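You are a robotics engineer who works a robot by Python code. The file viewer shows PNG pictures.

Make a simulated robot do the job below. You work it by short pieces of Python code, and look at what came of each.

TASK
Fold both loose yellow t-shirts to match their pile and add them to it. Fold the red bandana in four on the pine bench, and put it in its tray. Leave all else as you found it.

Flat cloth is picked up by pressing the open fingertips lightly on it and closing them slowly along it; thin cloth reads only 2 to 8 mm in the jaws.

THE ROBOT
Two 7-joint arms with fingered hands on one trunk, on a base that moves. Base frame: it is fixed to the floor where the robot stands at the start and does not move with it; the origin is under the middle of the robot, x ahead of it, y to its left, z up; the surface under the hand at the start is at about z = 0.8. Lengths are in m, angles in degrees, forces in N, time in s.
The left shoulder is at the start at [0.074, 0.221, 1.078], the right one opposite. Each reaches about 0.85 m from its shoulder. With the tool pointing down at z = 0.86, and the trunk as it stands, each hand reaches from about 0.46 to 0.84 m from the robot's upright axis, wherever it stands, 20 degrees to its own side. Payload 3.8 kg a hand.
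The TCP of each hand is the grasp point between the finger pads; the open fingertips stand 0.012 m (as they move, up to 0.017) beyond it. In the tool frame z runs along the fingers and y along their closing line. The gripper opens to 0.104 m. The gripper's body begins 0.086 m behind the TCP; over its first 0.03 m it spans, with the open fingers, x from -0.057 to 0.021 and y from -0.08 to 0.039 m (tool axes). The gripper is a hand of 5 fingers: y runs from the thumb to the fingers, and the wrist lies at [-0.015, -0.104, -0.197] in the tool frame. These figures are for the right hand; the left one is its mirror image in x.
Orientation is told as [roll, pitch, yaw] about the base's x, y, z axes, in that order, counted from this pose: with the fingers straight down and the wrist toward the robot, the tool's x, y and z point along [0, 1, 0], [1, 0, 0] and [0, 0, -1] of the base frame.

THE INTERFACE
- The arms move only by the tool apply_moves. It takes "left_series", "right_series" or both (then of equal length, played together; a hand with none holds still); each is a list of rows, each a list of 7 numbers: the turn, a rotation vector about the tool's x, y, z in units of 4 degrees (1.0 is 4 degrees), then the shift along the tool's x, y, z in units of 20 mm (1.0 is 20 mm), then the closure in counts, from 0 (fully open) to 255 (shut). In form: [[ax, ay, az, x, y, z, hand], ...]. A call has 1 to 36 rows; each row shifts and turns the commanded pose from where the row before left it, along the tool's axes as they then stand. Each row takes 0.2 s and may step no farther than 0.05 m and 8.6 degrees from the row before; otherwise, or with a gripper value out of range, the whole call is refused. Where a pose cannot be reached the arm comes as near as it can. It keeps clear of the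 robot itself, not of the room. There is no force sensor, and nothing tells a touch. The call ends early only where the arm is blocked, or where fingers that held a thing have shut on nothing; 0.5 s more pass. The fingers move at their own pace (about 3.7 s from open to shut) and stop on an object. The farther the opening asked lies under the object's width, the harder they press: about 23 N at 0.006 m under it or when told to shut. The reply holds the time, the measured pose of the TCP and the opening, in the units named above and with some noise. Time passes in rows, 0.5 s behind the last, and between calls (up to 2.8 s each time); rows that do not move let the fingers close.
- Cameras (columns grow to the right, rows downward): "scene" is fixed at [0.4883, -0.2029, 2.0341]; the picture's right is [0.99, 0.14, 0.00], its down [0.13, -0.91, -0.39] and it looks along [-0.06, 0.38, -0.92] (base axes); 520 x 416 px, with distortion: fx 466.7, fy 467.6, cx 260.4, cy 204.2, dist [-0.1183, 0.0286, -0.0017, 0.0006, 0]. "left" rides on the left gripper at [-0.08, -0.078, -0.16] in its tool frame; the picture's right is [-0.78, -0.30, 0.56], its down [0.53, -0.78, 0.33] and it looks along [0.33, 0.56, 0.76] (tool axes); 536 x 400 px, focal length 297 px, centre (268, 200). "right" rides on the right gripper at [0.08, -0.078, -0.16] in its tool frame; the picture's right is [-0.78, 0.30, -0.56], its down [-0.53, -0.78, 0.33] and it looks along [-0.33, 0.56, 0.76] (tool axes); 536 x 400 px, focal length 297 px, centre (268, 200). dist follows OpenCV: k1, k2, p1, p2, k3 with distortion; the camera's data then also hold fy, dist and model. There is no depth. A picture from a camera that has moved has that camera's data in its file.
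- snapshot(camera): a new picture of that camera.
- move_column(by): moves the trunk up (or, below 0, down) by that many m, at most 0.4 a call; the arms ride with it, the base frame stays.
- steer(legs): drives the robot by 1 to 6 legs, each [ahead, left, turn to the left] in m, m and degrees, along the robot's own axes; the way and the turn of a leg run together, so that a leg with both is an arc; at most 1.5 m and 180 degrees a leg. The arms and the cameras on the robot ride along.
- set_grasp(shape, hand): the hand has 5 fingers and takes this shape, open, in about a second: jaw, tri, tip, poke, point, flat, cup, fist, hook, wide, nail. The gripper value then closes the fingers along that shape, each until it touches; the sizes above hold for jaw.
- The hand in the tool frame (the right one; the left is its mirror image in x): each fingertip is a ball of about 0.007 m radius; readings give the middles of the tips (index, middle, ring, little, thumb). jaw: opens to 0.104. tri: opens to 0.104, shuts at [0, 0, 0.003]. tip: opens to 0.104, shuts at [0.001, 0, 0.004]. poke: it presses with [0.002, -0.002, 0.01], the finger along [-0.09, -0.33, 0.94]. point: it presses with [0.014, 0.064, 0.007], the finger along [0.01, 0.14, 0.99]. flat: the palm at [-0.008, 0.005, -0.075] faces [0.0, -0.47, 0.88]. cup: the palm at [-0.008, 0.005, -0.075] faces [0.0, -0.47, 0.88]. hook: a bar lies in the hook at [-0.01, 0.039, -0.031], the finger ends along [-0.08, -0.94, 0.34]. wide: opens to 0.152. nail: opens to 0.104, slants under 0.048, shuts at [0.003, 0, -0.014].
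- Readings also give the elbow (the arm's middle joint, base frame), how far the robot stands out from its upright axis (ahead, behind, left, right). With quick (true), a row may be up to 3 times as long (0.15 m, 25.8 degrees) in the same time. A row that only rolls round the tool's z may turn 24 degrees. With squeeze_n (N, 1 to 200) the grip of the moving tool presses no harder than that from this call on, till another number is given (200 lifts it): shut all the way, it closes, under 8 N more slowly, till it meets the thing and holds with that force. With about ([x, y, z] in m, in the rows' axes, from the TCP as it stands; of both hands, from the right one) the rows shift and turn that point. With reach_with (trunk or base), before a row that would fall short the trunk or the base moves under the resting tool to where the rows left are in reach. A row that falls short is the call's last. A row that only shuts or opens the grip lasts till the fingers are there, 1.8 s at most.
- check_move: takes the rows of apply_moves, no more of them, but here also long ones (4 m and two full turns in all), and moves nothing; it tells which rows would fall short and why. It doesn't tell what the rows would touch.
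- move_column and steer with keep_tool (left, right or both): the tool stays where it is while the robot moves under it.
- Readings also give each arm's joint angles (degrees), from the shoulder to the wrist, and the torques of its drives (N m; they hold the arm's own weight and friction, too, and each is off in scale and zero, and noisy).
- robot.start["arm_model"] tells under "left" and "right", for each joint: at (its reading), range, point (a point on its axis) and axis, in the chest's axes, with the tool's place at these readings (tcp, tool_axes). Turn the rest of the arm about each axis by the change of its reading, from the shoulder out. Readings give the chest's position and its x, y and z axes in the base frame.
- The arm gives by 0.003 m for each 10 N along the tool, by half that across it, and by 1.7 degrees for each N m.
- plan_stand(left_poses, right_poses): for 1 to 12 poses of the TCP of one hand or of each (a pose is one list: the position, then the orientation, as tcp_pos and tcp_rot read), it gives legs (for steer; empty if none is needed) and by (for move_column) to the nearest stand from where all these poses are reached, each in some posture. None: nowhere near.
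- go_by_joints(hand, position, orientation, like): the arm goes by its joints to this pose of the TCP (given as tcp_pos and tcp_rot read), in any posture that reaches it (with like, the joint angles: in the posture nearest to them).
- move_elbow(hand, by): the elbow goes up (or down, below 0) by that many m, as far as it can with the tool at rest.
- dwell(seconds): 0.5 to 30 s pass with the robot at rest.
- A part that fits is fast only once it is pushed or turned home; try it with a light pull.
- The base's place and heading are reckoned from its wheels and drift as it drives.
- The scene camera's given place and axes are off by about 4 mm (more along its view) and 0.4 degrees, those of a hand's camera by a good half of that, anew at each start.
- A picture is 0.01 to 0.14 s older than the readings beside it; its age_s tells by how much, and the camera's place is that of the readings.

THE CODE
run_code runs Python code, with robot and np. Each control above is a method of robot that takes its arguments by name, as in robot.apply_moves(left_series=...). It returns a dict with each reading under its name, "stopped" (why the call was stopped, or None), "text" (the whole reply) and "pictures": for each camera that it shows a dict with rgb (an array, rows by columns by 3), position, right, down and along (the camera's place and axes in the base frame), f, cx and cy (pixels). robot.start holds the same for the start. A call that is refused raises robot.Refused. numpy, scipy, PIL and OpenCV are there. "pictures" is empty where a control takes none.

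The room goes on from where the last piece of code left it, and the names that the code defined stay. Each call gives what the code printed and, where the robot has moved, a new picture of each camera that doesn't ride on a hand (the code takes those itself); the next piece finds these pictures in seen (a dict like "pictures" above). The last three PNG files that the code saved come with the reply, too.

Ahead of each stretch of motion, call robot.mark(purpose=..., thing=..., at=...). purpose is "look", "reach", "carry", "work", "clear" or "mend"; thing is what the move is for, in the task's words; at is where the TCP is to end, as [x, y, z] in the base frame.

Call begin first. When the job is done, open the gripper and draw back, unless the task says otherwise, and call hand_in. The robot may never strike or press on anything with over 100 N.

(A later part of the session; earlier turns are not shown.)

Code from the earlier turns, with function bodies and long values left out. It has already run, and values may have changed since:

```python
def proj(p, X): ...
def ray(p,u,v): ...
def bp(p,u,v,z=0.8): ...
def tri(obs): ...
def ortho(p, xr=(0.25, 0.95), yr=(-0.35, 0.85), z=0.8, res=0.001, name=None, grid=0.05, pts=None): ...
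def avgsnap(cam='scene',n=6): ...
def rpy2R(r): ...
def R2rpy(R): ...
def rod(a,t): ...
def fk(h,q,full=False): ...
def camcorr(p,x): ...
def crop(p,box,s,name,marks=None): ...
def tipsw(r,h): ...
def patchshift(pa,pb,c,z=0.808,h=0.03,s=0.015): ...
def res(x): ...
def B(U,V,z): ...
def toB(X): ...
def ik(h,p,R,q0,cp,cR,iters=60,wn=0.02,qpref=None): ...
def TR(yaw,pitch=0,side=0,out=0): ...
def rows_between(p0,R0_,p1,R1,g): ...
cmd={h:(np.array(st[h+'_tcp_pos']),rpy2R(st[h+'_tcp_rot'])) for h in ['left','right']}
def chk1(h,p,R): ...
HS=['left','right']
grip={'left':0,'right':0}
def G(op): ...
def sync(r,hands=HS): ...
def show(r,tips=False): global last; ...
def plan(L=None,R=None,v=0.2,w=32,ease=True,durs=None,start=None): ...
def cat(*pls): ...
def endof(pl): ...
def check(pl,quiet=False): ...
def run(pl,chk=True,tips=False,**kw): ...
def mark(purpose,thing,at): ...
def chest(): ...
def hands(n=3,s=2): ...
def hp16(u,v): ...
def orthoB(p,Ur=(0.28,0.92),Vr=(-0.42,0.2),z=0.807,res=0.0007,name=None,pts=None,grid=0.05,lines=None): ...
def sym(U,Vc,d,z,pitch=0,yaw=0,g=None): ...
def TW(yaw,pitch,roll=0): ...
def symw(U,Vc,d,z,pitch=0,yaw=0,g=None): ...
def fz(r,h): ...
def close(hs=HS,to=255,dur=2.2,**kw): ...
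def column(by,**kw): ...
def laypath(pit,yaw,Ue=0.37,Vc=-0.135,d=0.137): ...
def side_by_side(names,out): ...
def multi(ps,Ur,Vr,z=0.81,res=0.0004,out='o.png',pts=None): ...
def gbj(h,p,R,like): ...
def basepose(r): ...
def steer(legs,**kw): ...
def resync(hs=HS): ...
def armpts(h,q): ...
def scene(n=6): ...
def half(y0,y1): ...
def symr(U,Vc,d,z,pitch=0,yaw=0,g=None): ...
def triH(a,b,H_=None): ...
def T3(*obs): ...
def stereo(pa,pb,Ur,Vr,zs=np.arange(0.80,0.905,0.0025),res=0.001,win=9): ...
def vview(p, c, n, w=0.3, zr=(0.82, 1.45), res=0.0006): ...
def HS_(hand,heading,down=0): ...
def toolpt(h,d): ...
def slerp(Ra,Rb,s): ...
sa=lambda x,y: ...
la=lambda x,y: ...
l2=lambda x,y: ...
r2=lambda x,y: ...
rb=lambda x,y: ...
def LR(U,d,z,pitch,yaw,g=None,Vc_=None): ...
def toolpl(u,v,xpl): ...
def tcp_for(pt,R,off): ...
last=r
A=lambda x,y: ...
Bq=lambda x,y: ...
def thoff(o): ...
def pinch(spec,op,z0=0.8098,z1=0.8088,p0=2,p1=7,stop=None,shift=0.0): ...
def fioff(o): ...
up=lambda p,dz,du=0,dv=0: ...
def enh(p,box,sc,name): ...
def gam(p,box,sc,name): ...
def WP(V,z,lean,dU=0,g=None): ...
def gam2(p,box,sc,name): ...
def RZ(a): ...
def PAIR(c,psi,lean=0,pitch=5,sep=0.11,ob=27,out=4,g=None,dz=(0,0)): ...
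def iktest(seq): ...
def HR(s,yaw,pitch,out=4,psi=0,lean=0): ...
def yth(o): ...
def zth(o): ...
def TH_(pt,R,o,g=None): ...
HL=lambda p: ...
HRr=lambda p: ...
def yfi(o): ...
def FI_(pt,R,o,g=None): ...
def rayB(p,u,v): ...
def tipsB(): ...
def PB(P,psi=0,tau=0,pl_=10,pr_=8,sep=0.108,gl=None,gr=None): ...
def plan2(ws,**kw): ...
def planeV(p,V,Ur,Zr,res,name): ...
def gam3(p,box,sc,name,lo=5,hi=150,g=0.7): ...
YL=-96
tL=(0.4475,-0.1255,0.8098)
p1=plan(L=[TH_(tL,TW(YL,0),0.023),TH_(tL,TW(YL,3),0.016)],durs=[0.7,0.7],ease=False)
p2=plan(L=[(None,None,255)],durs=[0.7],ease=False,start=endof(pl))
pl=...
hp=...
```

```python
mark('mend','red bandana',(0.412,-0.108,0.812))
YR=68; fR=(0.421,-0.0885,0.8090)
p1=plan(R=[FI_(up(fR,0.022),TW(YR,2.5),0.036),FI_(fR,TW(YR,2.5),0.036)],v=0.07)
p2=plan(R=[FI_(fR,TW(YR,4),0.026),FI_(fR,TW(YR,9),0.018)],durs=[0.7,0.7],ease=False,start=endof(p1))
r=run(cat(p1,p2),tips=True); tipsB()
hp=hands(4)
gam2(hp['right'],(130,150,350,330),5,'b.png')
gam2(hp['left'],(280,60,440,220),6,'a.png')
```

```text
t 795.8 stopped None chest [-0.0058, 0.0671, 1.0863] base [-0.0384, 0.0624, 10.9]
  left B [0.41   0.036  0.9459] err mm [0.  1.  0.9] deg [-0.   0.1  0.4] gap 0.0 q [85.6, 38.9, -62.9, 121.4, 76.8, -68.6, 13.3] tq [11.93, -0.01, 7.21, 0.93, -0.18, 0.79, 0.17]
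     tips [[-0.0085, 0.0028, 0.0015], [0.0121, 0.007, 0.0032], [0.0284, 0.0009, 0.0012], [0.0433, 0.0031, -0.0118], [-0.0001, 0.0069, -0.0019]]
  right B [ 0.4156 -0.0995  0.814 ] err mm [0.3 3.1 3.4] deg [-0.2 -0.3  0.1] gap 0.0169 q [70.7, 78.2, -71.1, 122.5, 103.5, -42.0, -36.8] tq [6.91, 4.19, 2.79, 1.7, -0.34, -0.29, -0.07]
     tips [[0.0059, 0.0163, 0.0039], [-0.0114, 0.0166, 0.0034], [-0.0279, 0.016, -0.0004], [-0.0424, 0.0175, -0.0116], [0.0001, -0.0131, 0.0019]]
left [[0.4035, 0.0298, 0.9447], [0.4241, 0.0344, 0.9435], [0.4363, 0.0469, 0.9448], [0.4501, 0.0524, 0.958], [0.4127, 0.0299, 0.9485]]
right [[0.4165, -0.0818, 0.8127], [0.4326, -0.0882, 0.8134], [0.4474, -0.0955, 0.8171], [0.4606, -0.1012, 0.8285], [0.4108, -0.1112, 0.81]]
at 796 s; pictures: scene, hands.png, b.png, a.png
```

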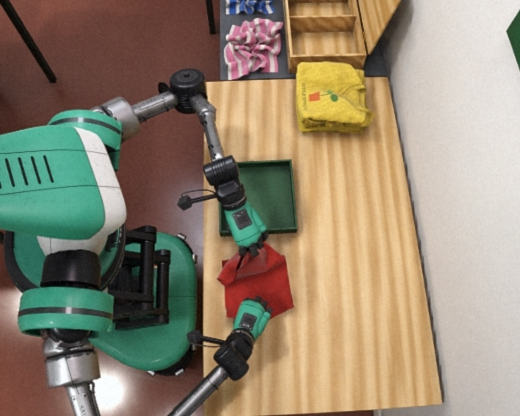

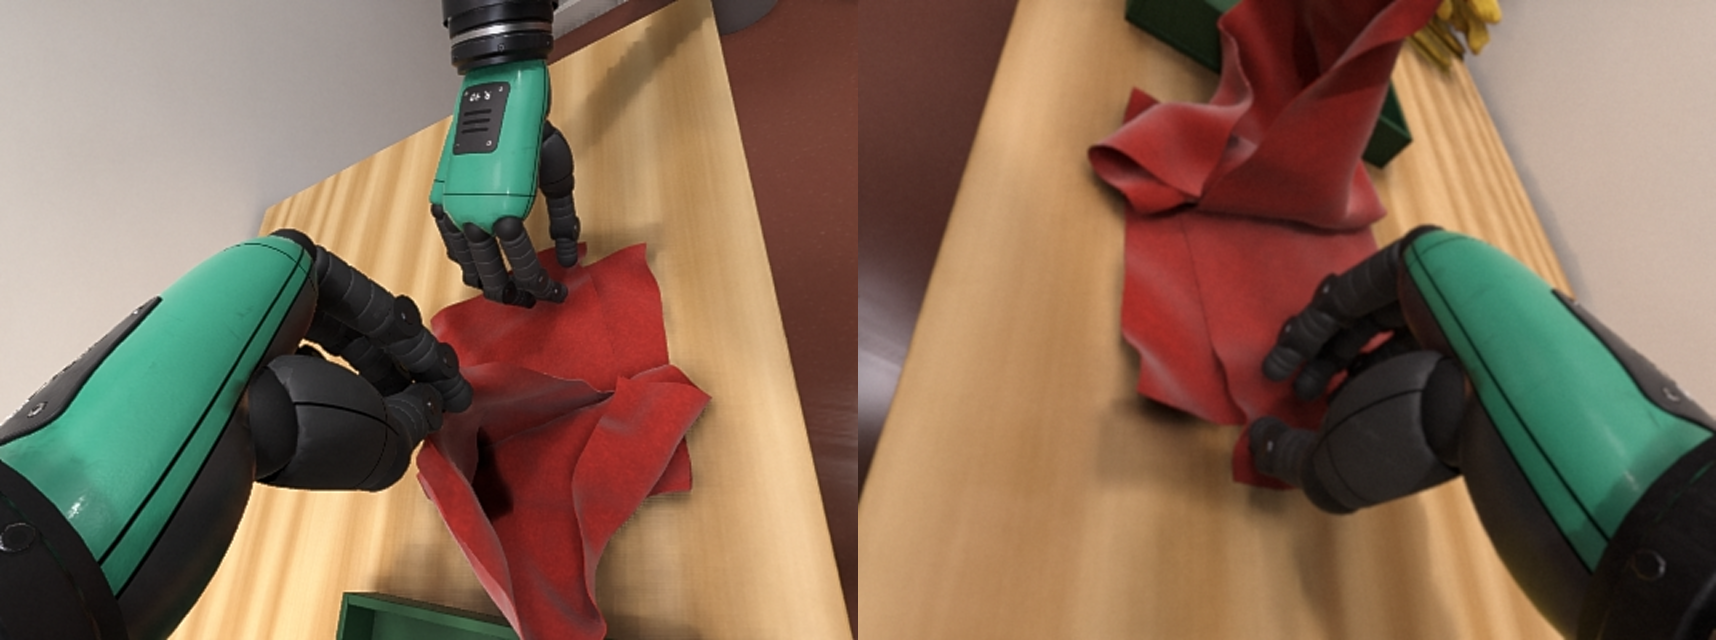

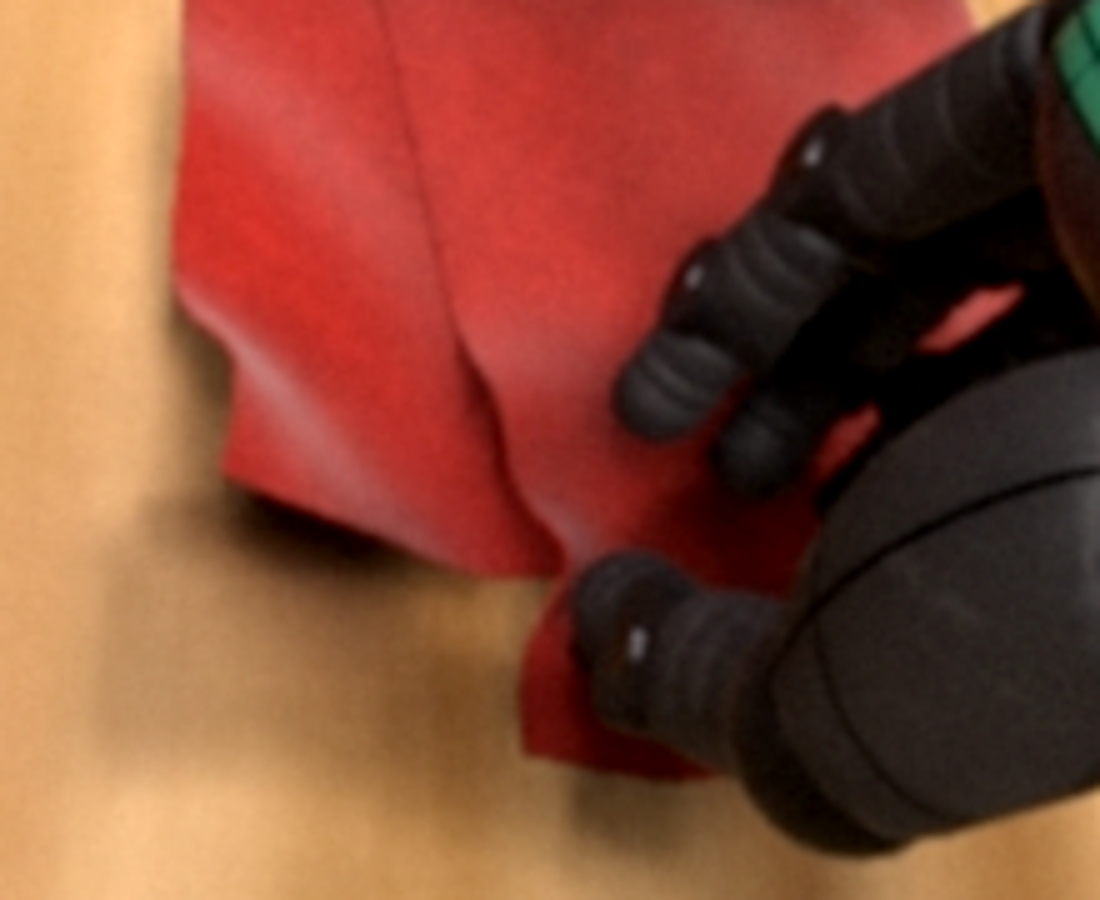

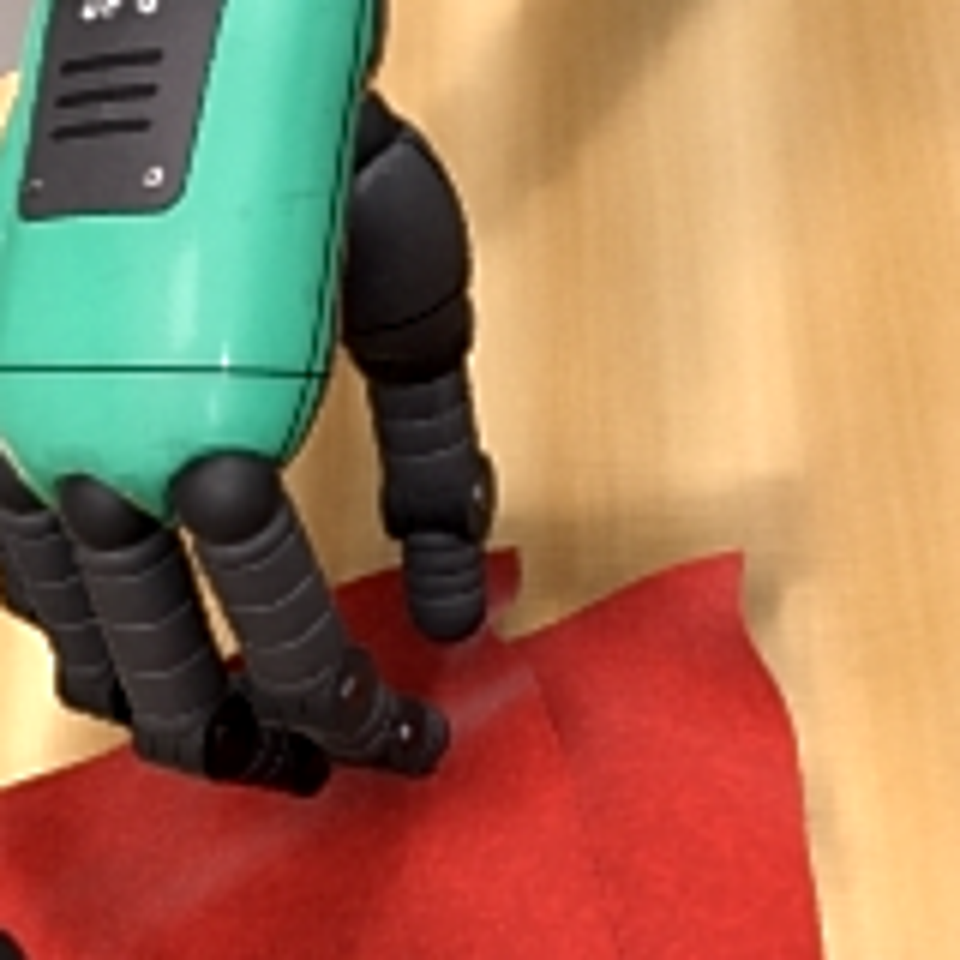

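```python
fR=(0.4215,-0.0875,0.8080)
p1=plan(R=[(FI_(fR,TW(YR,3),0.02)[0],TW(YR,3),None)],durs=[0.4],ease=False)
w=FI_((0.4215,-0.0875,0.8075),TW(YR,10),0.005)
p2=plan(R=[(w[0],w[1],None)],durs=[0.6],ease=False,start=endof(p1))
for row in p2['right']['rows']: row[6]=255
p2['right']['g'][:]=255
p3=plan(R=[(None,None,255)],durs=[0.6],ease=False,start=endof(p2))
r=run(cat(cat(p1,p2),p3),chk=False,tips=True); tipsB()
hp=hands(4)
gam2(hp['right'],(130,150,350,330),5,'b.png')
gam2(hp['left'],(280,60,440,220),6,'a.png')
```

```text
t 798.1 stopped None chest [-0.0057, 0.0667, 1.0861] base [-0.0384, 0.0624, 10.9]
  left B [0.41   0.0357 0.9458] err mm [-0.   0.7  0.8] deg [-0.   0.1  0.4] gap 0.0 q [85.7, 38.9, -62.8, 121.4, 76.8, -68.6, 13.3] tq [12.84, -0.17, 7.32, 1.05, -0.15, 0.74, 0.17]
     tips [[-0.0085, 0.0028, 0.0015], [0.0121, 0.007, 0.0032], [0.0284, 0.0009, 0.0012], [0.0433, 0.0031, -0.0118], [-0.0001, 0.0069, -0.0019]]
  right B [ 0.4177 -0.0953  0.8127] err mm [0.1 2.  3. ] deg [ 0.  -0.2  0.3] gap 0.0 q [69.9, 77.6, -70.6, 122.3, 103.3, -41.1, -36.8] tq [6.88, 2.53, 3.2, 2.08, 0.01, 0.49, -0.07]
     tips [[0.0064, 0.0002, 0.0037], [-0.0124, 0.0005, 0.004], [-0.0276, 0.0, 0.0008], [-0.0432, 0.0019, -0.0119], [-0.0027, -0.001, 0.0026]]
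left [[0.4035, 0.0295, 0.9446], [0.424, 0.0341, 0.9434], [0.4362, 0.0466, 0.9447], [0.4501, 0.0521, 0.9579], [0.4127, 0.0296, 0.9484]]
right [[0.4121, -0.0921, 0.8091], [0.4296, -0.0989, 0.8089], [0.4433, -0.1056, 0.812], [0.4575, -0.1118, 0.8249], [0.42, -0.0968, 0.81]]
at 798 s; pictures: scene, hands.png, b.png, a.png
```

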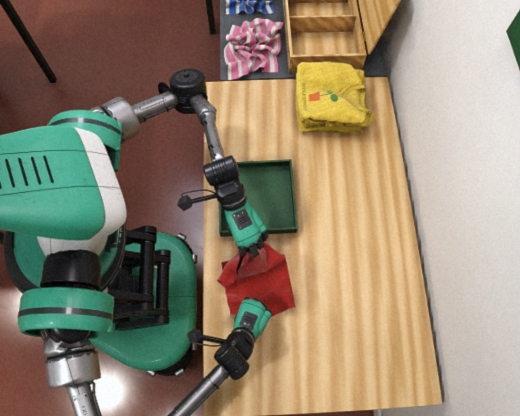

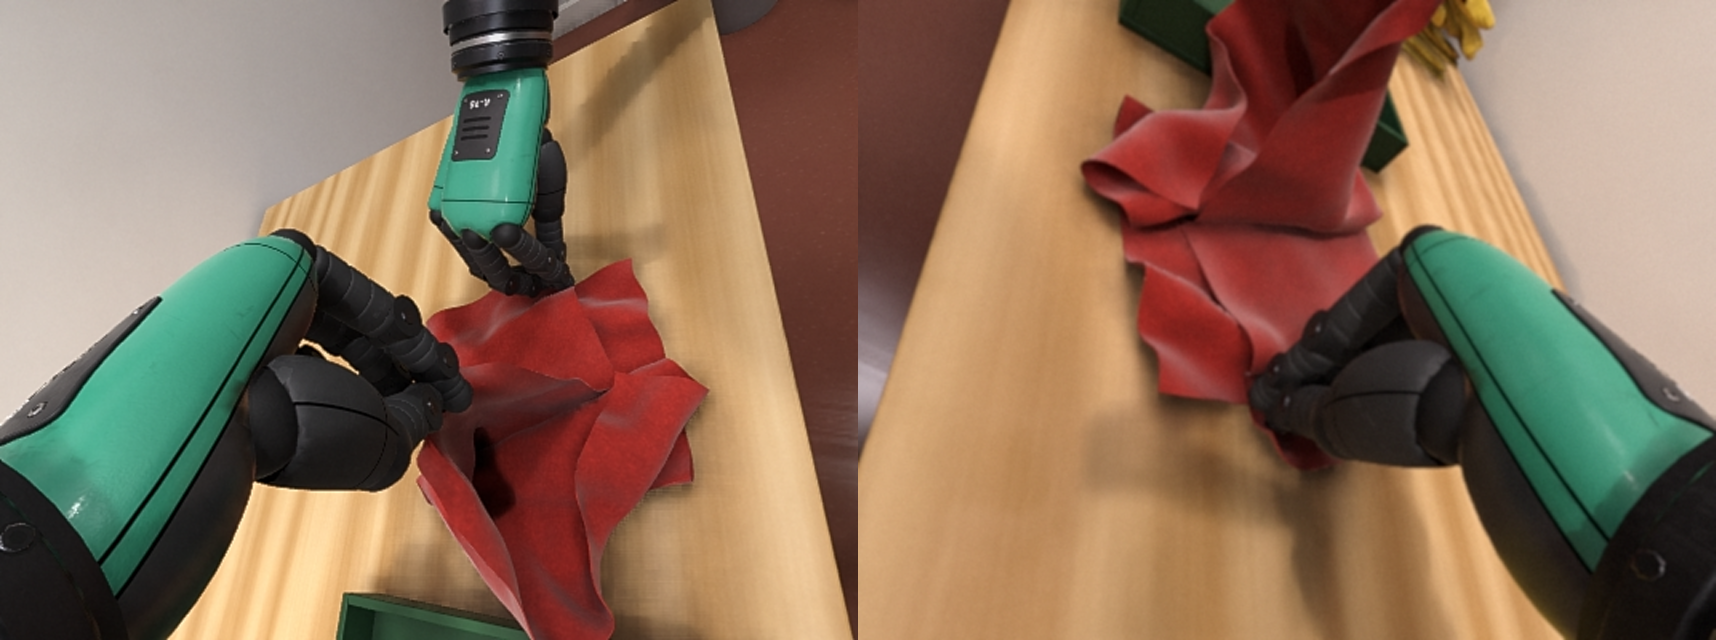

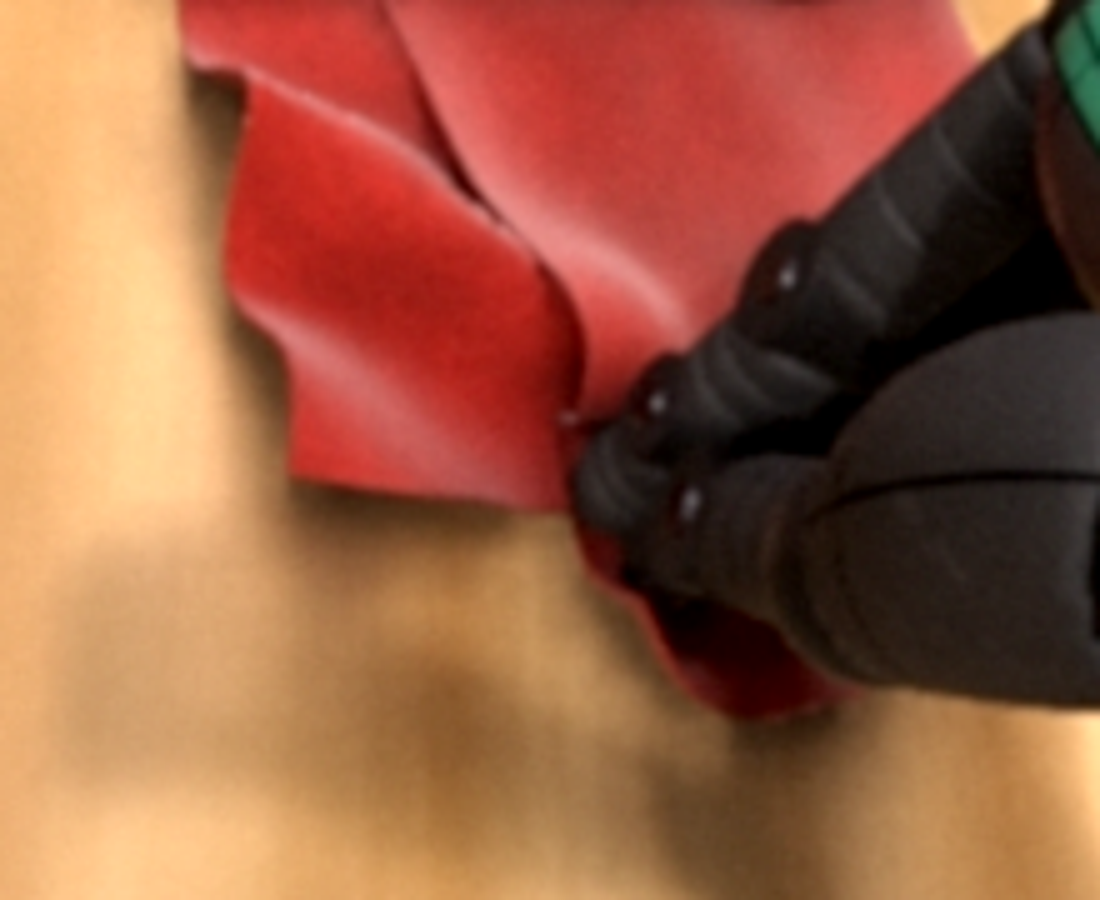

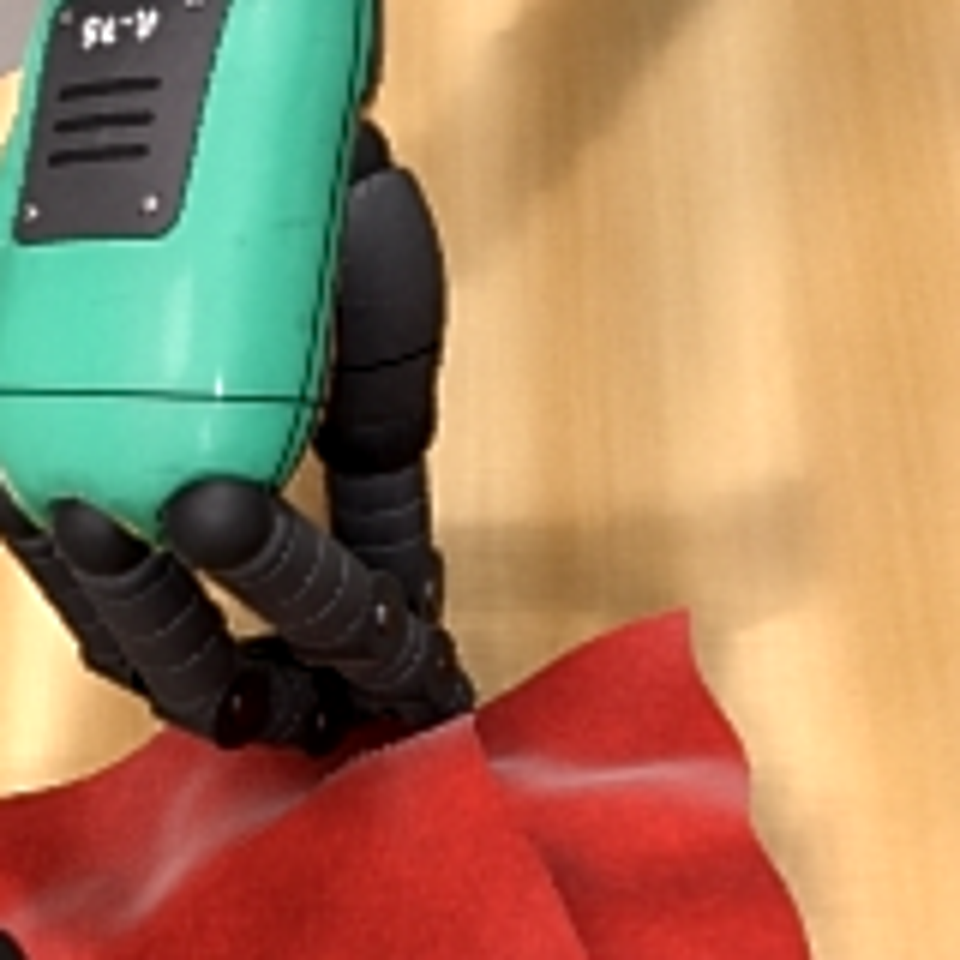

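```python
pl=plan(R=[((0.415,-0.105,0.855),TW(55,6),None)],v=0.07)
r=run(pl,tips=True)
ps=scene(8)
hp=hands(6)
multi([hp['left'],hp['right']],(0.32,0.58),(-0.20,0.08),z=0.806,res=0.0004)
gam2(hp['left'],(280,60,440,220),6,'a.png')
```

```text
t 799.9 stopped None chest [-0.0054, 0.0667, 1.0861] base [-0.0384, 0.0624, 10.9]
  left B [0.4104 0.0355 0.9457] err mm [0.4 0.5 0.7] deg [-0.   0.1  0.5] gap 0.0 q [85.7, 38.9, -62.8, 121.4, 76.8, -68.6, 13.3] tq [12.48, 0.26, 7.28, 0.97, -0.14, 0.78, 0.16]
     tips [[-0.0085, 0.0028, 0.0015], [0.0121, 0.007, 0.0032], [0.0284, 0.0009, 0.0012], [0.0433, 0.0031, -0.0118], [-0.0001, 0.0069, -0.0019]]
  right B [ 0.4148 -0.1033  0.8544] err mm [-0.2  1.7 -0.6] deg [-0.1 -0.1  0.2] gap 0.0 q [74.7, 81.1, -67.8, 130.1, 89.3, -45.5, -9.2] tq [8.83, 3.01, 5.29, 1.88, 0.13, 0.86, -0.03]
     tips [[0.0061, 0.0032, 0.0044], [-0.0109, 0.0029, 0.0035], [-0.028, 0.0033, 0.0013], [-0.0431, 0.0047, -0.0125], [-0.0021, -0.0035, 0.0032]]
at 803 s; pictures: scene, hands.png, o.png, a.png
```

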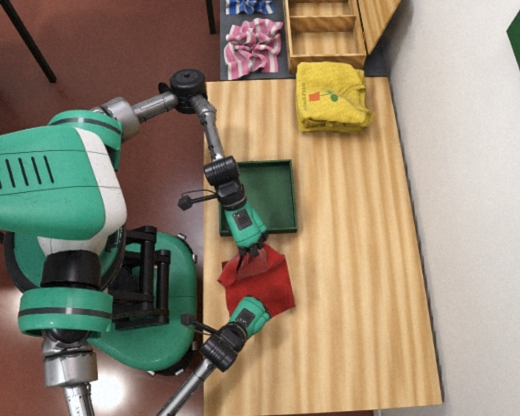

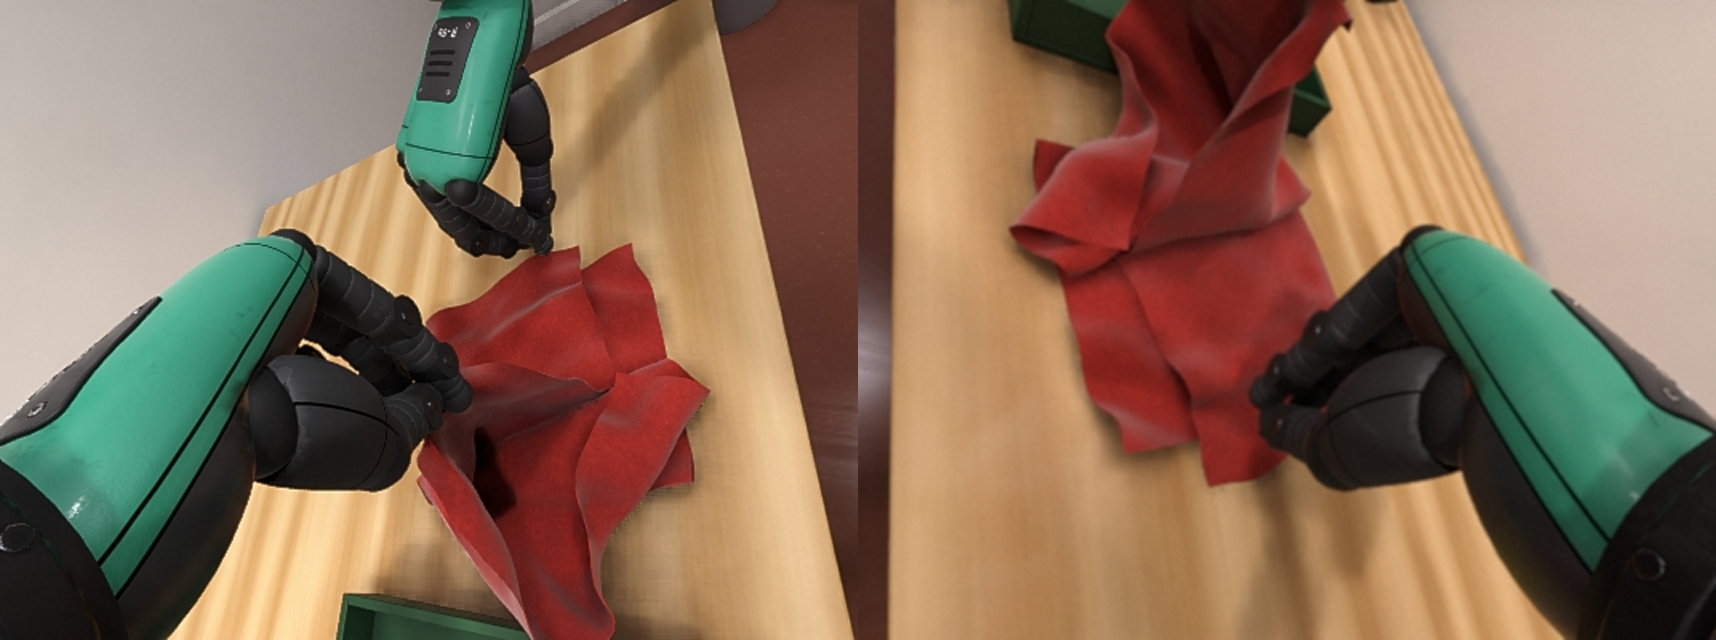

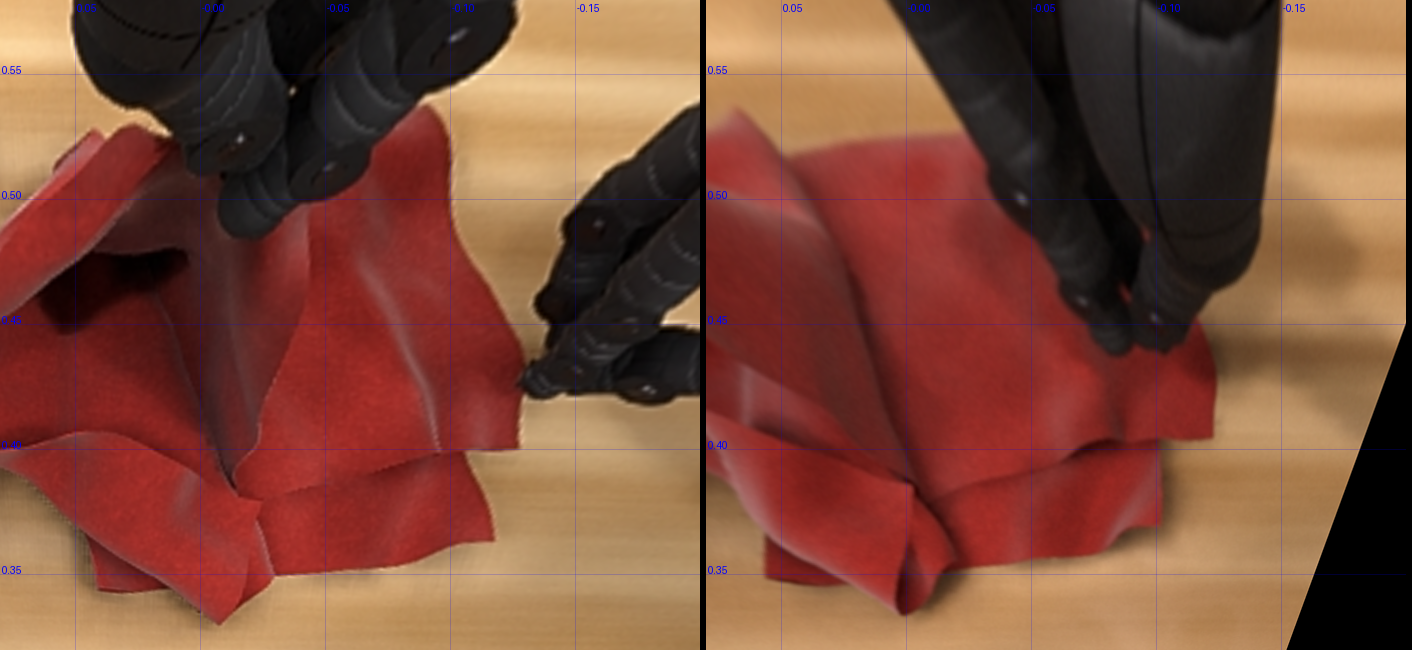

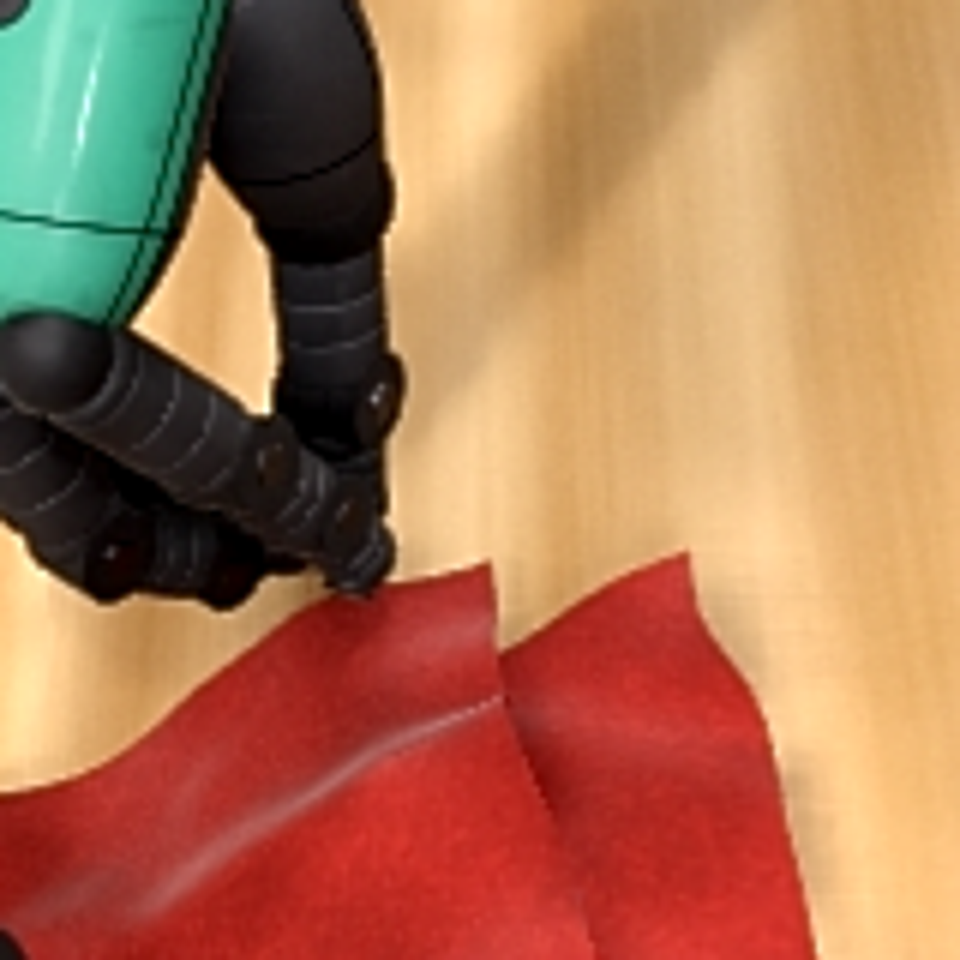

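```python
mark('mend','red bandana',(0.433,-0.125,0.812))
YR=3
p1=plan(R=[((0.428,-0.112,0.85),TW(22,3),G(0.034)),((0.4335,-0.1145,0.828),TW(YR,1.5),G(0.034))],v=0.08,w=34)
if check(p1):
    r=run(p1,tips=True); tipsB()
    hp=hands(6)
    multi([hp['left'],hp['right']],(0.34,0.54),(-0.17,0.0),z=0.805,res=0.0003,pts=[(0.409,-0.116),(0.457,-0.107),(0.458,-0.124)])
```

```text
check 11 rows: every row is in reach
t 805.5 stopped None chest [-0.0055, 0.0667, 1.086] base [-0.0384, 0.0624, 10.9]
  left B [0.4104 0.0355 0.9457] err mm [0.4 0.5 0.7] deg [-0.   0.1  0.5] gap 0.0 q [85.7, 38.9, -62.8, 121.4, 76.8, -68.7, 13.3] tq [12.28, 0.32, 7.36, 1.02, -0.16, 0.8, 0.17]
     tips [[-0.0085, 0.0028, 0.0015], [0.0121, 0.007, 0.0032], [0.0284, 0.0009, 0.0012], [0.0433, 0.0031, -0.0118], [-0.0001, 0.0069, -0.0019]]
  right B [ 0.433  -0.1124  0.8277] err mm [-0.5  2.1 -0.3] deg [-0.   0.3  0.4] gap 0.0312 q [74.8, 70.1, -72.4, 136.9, 42.1, -73.6, 67.7] tq [9.13, 2.11, 4.55, 2.54, -0.88, 0.44, -0.04]
     tips [[0.0066, 0.0239, 0.0048], [-0.0111, 0.0227, 0.004], [-0.0278, 0.0242, -0.0001], [-0.0432, 0.0267, -0.0115], [-0.0012, -0.0248, 0.0031]]
left [[0.4039, 0.0293, 0.9445], [0.4245, 0.0339, 0.9433], [0.4367, 0.0464, 0.9446], [0.4506, 0.0518, 0.9578], [0.4131, 0.0294, 0.9483]]
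right [[0.4567, -0.1047, 0.8236], [0.4563, -0.1224, 0.8242], [0.4585, -0.1391, 0.8283], [0.4614, -0.1544, 0.8397], [0.4084, -0.1147, 0.8239]]
at 805 s; pictures: scene, hands.png, o.png
```

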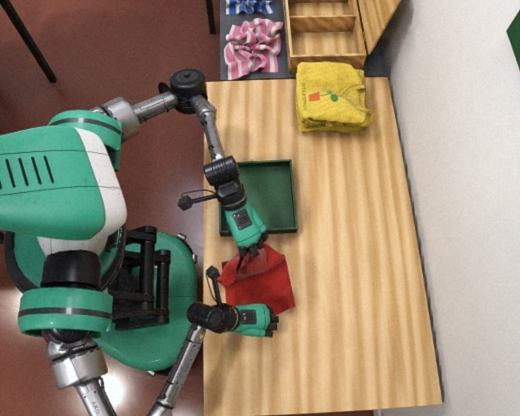

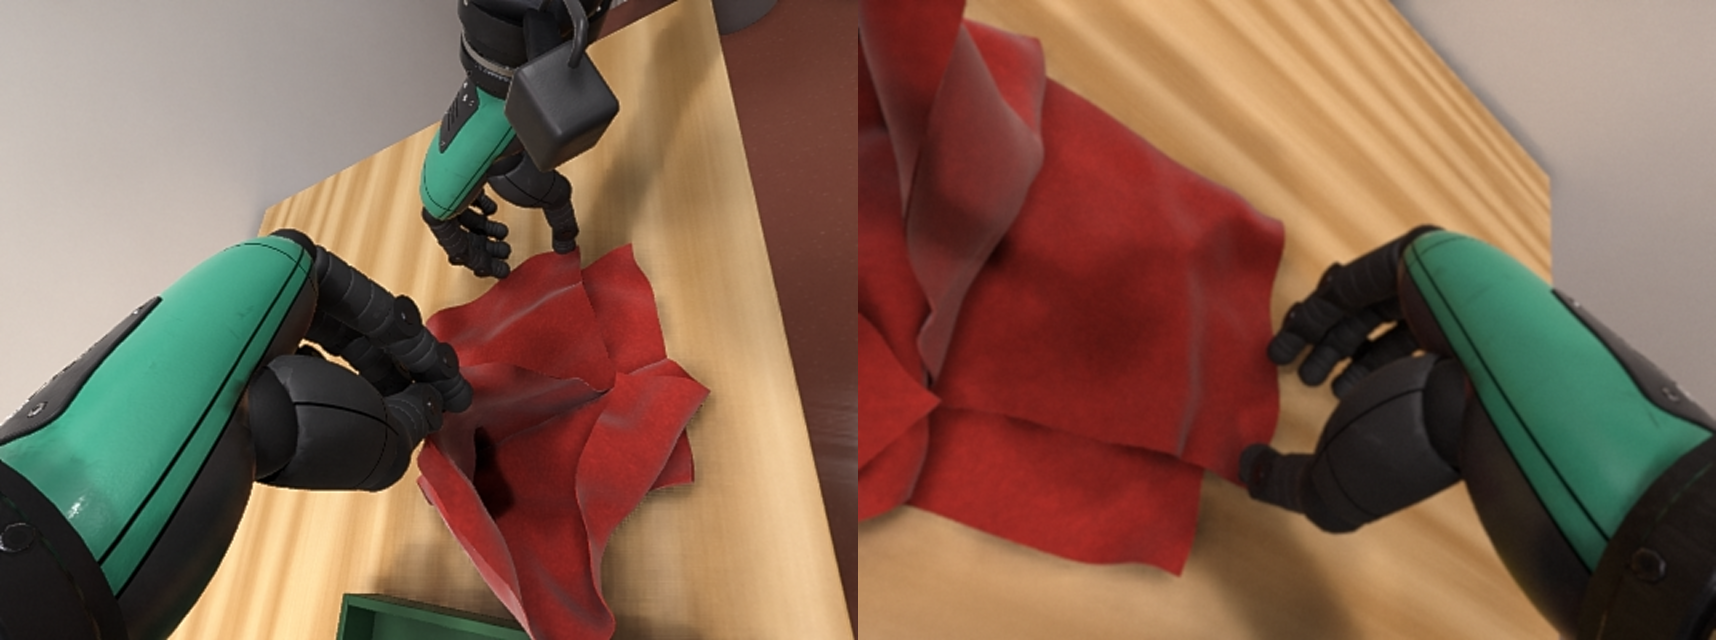

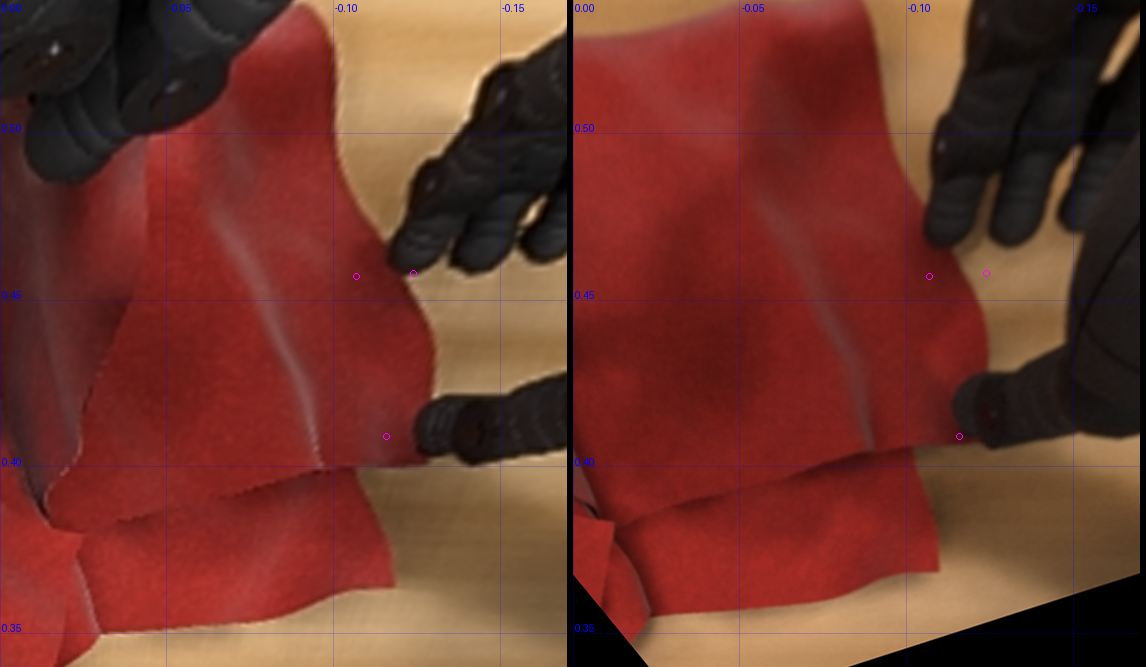

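```python
p1=plan(R=[((0.438,-0.112,0.8108),TW(YR,1.5),None)],v=0.05)
p2=plan(R=[((0.438,-0.118,0.8108),TW(YR,1.5),G(0.03)),((0.437,-0.120,0.8105),TW(YR,3),G(0.016))],durs=[0.4,1.0],ease=False,start=endof(p1))
r=run(cat(p1,p2),tips=True); tipsB()
hp=hands(6)
gam2(hp['right'],(150,160,350,350),5,'b.png')
gam2(hp['left'],(270,80,420,220),6,'a.png')
```

```text
t 808.2 stopped None chest [-0.0056, 0.0667, 1.086] base [-0.0384, 0.0624, 10.9]
  left B [0.4103 0.0355 0.9458] err mm [0.3 0.5 0.8] deg [-0.   0.1  0.5] gap 0.0 q [85.7, 38.9, -62.8, 121.4, 76.8, -68.7, 13.3] tq [12.29, -0.08, 7.21, 1.0, -0.17, 0.78, 0.16]
     tips [[-0.0085, 0.0028, 0.0015], [0.0121, 0.007, 0.0032], [0.0284, 0.0009, 0.0012], [0.0433, 0.0031, -0.0118], [-0.0001, 0.0069, -0.0019]]
  right B [ 0.4366 -0.118   0.8107] err mm [-0.4  2.   0.2] deg [0.2 0.3 0.3] gap 0.0125 q [72.0, 71.1, -73.5, 136.3, 37.5, -70.4, 68.6] tq [8.82, 2.07, 4.15, 2.86, -0.45, 0.14, -0.03]
     tips [[0.0065, 0.0096, 0.0026], [-0.0111, 0.0135, 0.0028], [-0.0281, 0.0087, 0.001], [-0.0427, 0.0107, -0.0116], [0.0001, -0.0058, 0.0007]]
left [[0.4038, 0.0293, 0.9446], [0.4244, 0.0339, 0.9434], [0.4366, 0.0464, 0.9447], [0.4505, 0.0518, 0.9579], [0.413, 0.0294, 0.9484]]
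right [[0.446, -0.111, 0.8086], [0.4508, -0.1284, 0.8085], [0.4467, -0.1456, 0.81], [0.4488, -0.1602, 0.8226], [0.4309, -0.1182, 0.8097]]
at 808 s; pictures: scene, hands.png, b.png, a.png
```

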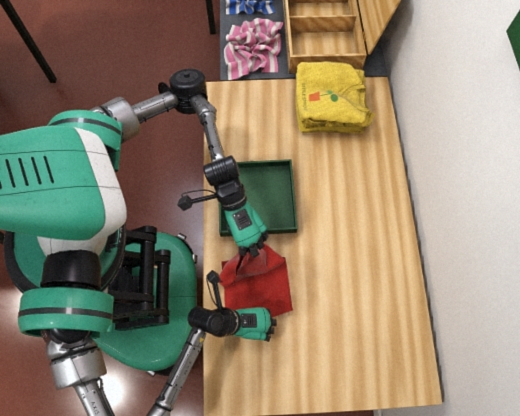

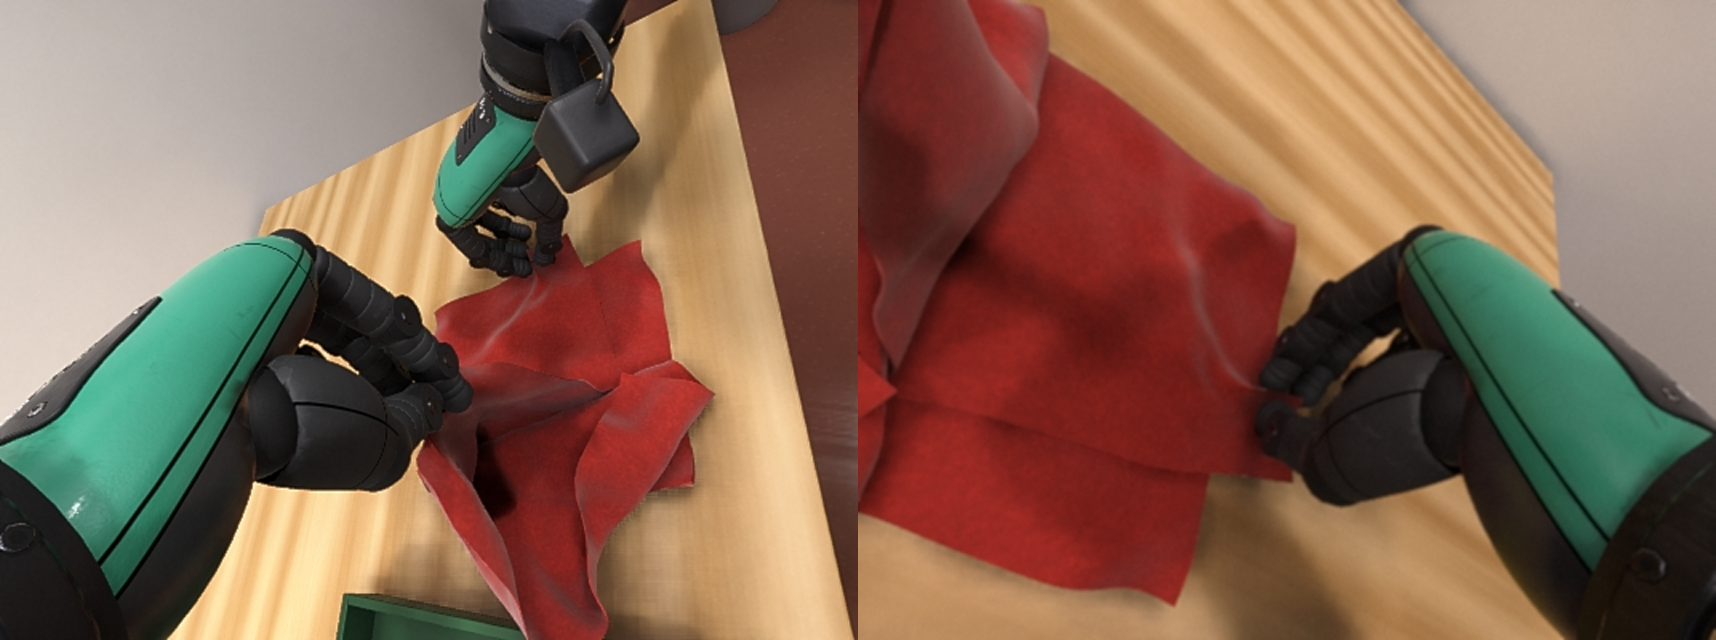

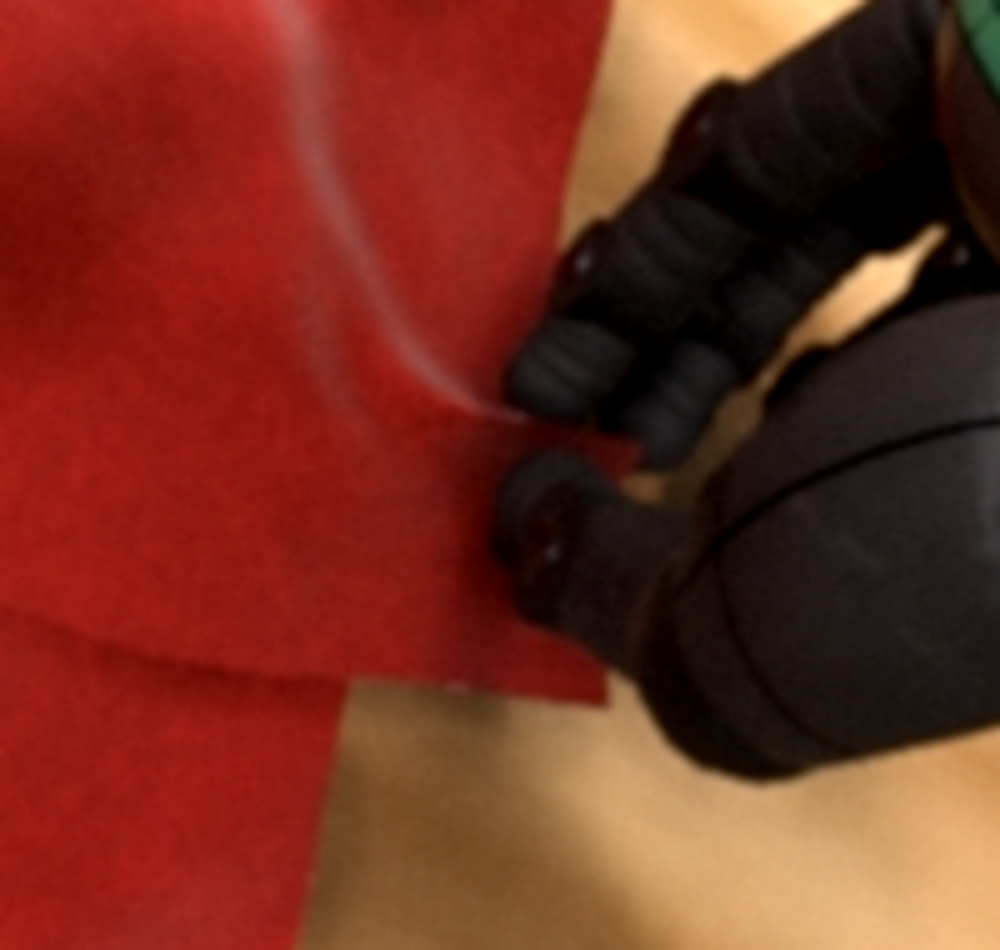

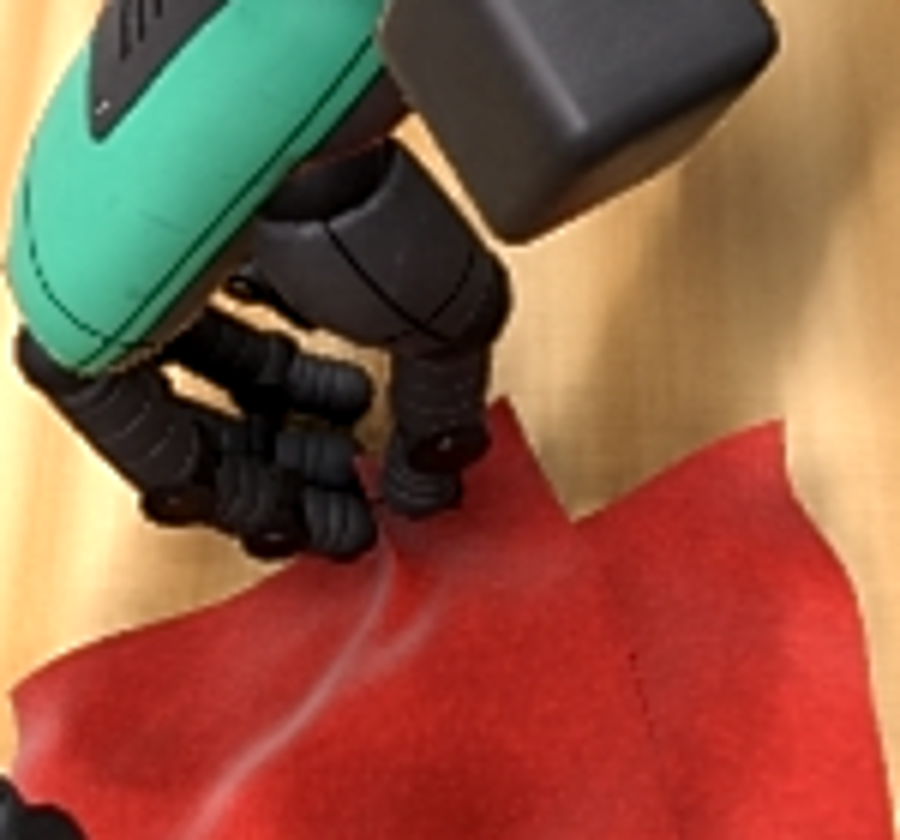

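```python
print(last['t'],[ (h,np.round(toB(cmd[h][0]),3).tolist(),grip[h]) for h in HS])
pl=plan(R=[((0.4375,-0.120,0.8092),TW(YR,6),None)],durs=[0.2],ease=False)
for row in pl['right']['rows']: row[6]=255
pl['right']['g'][:]=255
p2=plan(R=[(None,None,255)],durs=[0.7],ease=False,start=endof(pl))
r=run(cat(pl,p2),chk=False,tips=True)
pl=plan(R=[((0.445,-0.122,0.865),TW(YR+4,6),None)],v=0.06)
r=run(pl,tips=True)
hp=hands(6)
gam2(hp['right'],(100,130,380,380),4,'b.png')
gam2(hp['left'],(260,60,440,240),5,'a.png')
```

```text
808.2 [('left', [0.41, 0.035, 0.945], 255.0), ('right', [0.437, -0.12, 0.81], 216.0)]
t 809.8 stopped None chest [-0.0058, 0.0666, 1.086] base [-0.0384, 0.0624, 10.9]
  left B [0.4101 0.0355 0.9458] err mm [0.1 0.5 0.8] deg [-0.   0.1  0.5] gap 0.0 q [85.7, 38.9, -62.8, 121.4, 76.8, -68.6, 13.3] tq [12.35, 0.01, 7.31, 0.95, -0.16, 0.75, 0.17]
     tips [[-0.0085, 0.0028, 0.0015], [0.0121, 0.007, 0.0032], [0.0284, 0.0009, 0.0012], [0.0433, 0.0031, -0.0118], [-0.0001, 0.0069, -0.0019]]
  right B [ 0.4375 -0.1192  0.811 ] err mm [0.  0.8 1.8] deg [-0.1  0.1  0.3] gap 0.0037 q [70.6, 72.3, -74.0, 137.9, 32.2, -69.0, 70.9] tq [6.9, 2.12, 2.49, 3.08, -0.18, 0.28, -0.01]
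     tips [[0.0086, 0.008, 0.0041], [-0.0106, 0.0083, 0.0037], [-0.0283, 0.0044, 0.0008], [-0.0429, 0.0061, -0.0117], [0.0029, -0.0037, 0.0005]]
t 811.9 stopped None chest [-0.0054, 0.0667, 1.086] base [-0.0384, 0.0624, 10.9]
  left B [0.4104 0.0355 0.9457] err mm [0.4 0.5 0.7] deg [-0.   0.1  0.5] gap 0.0 q [85.7, 38.9, -62.8, 121.4, 76.8, -68.7, 13.3] tq [12.4, 0.11, 7.23, 0.96, -0.15, 0.77, 0.17]
     tips [[-0.0085, 0.0028, 0.0015], [0.0121, 0.007, 0.0032], [0.0284, 0.0009, 0.0012], [0.0433, 0.0031, -0.0118], [-0.0001, 0.0069, -0.0019]]
  right B [ 0.4448 -0.1203  0.8644] err mm [-0.2  1.7 -0.6] deg [-0.  -0.   0.1] gap 0.0 q [76.1, 74.0, -68.1, 138.2, 45.3, -69.5, 61.8] tq [9.33, 2.5, 4.91, 1.99, -0.7, 0.51, 0.0]
     tips [[0.0083, -0.0018, 0.0025], [-0.0106, 0.0032, 0.0021], [-0.0277, 0.0044, 0.0003], [-0.0419, 0.0057, -0.0124], [0.0001, 0.0115, -0.0045]]
at 812 s; pictures: scene, hands.png, b.png, a.png
```

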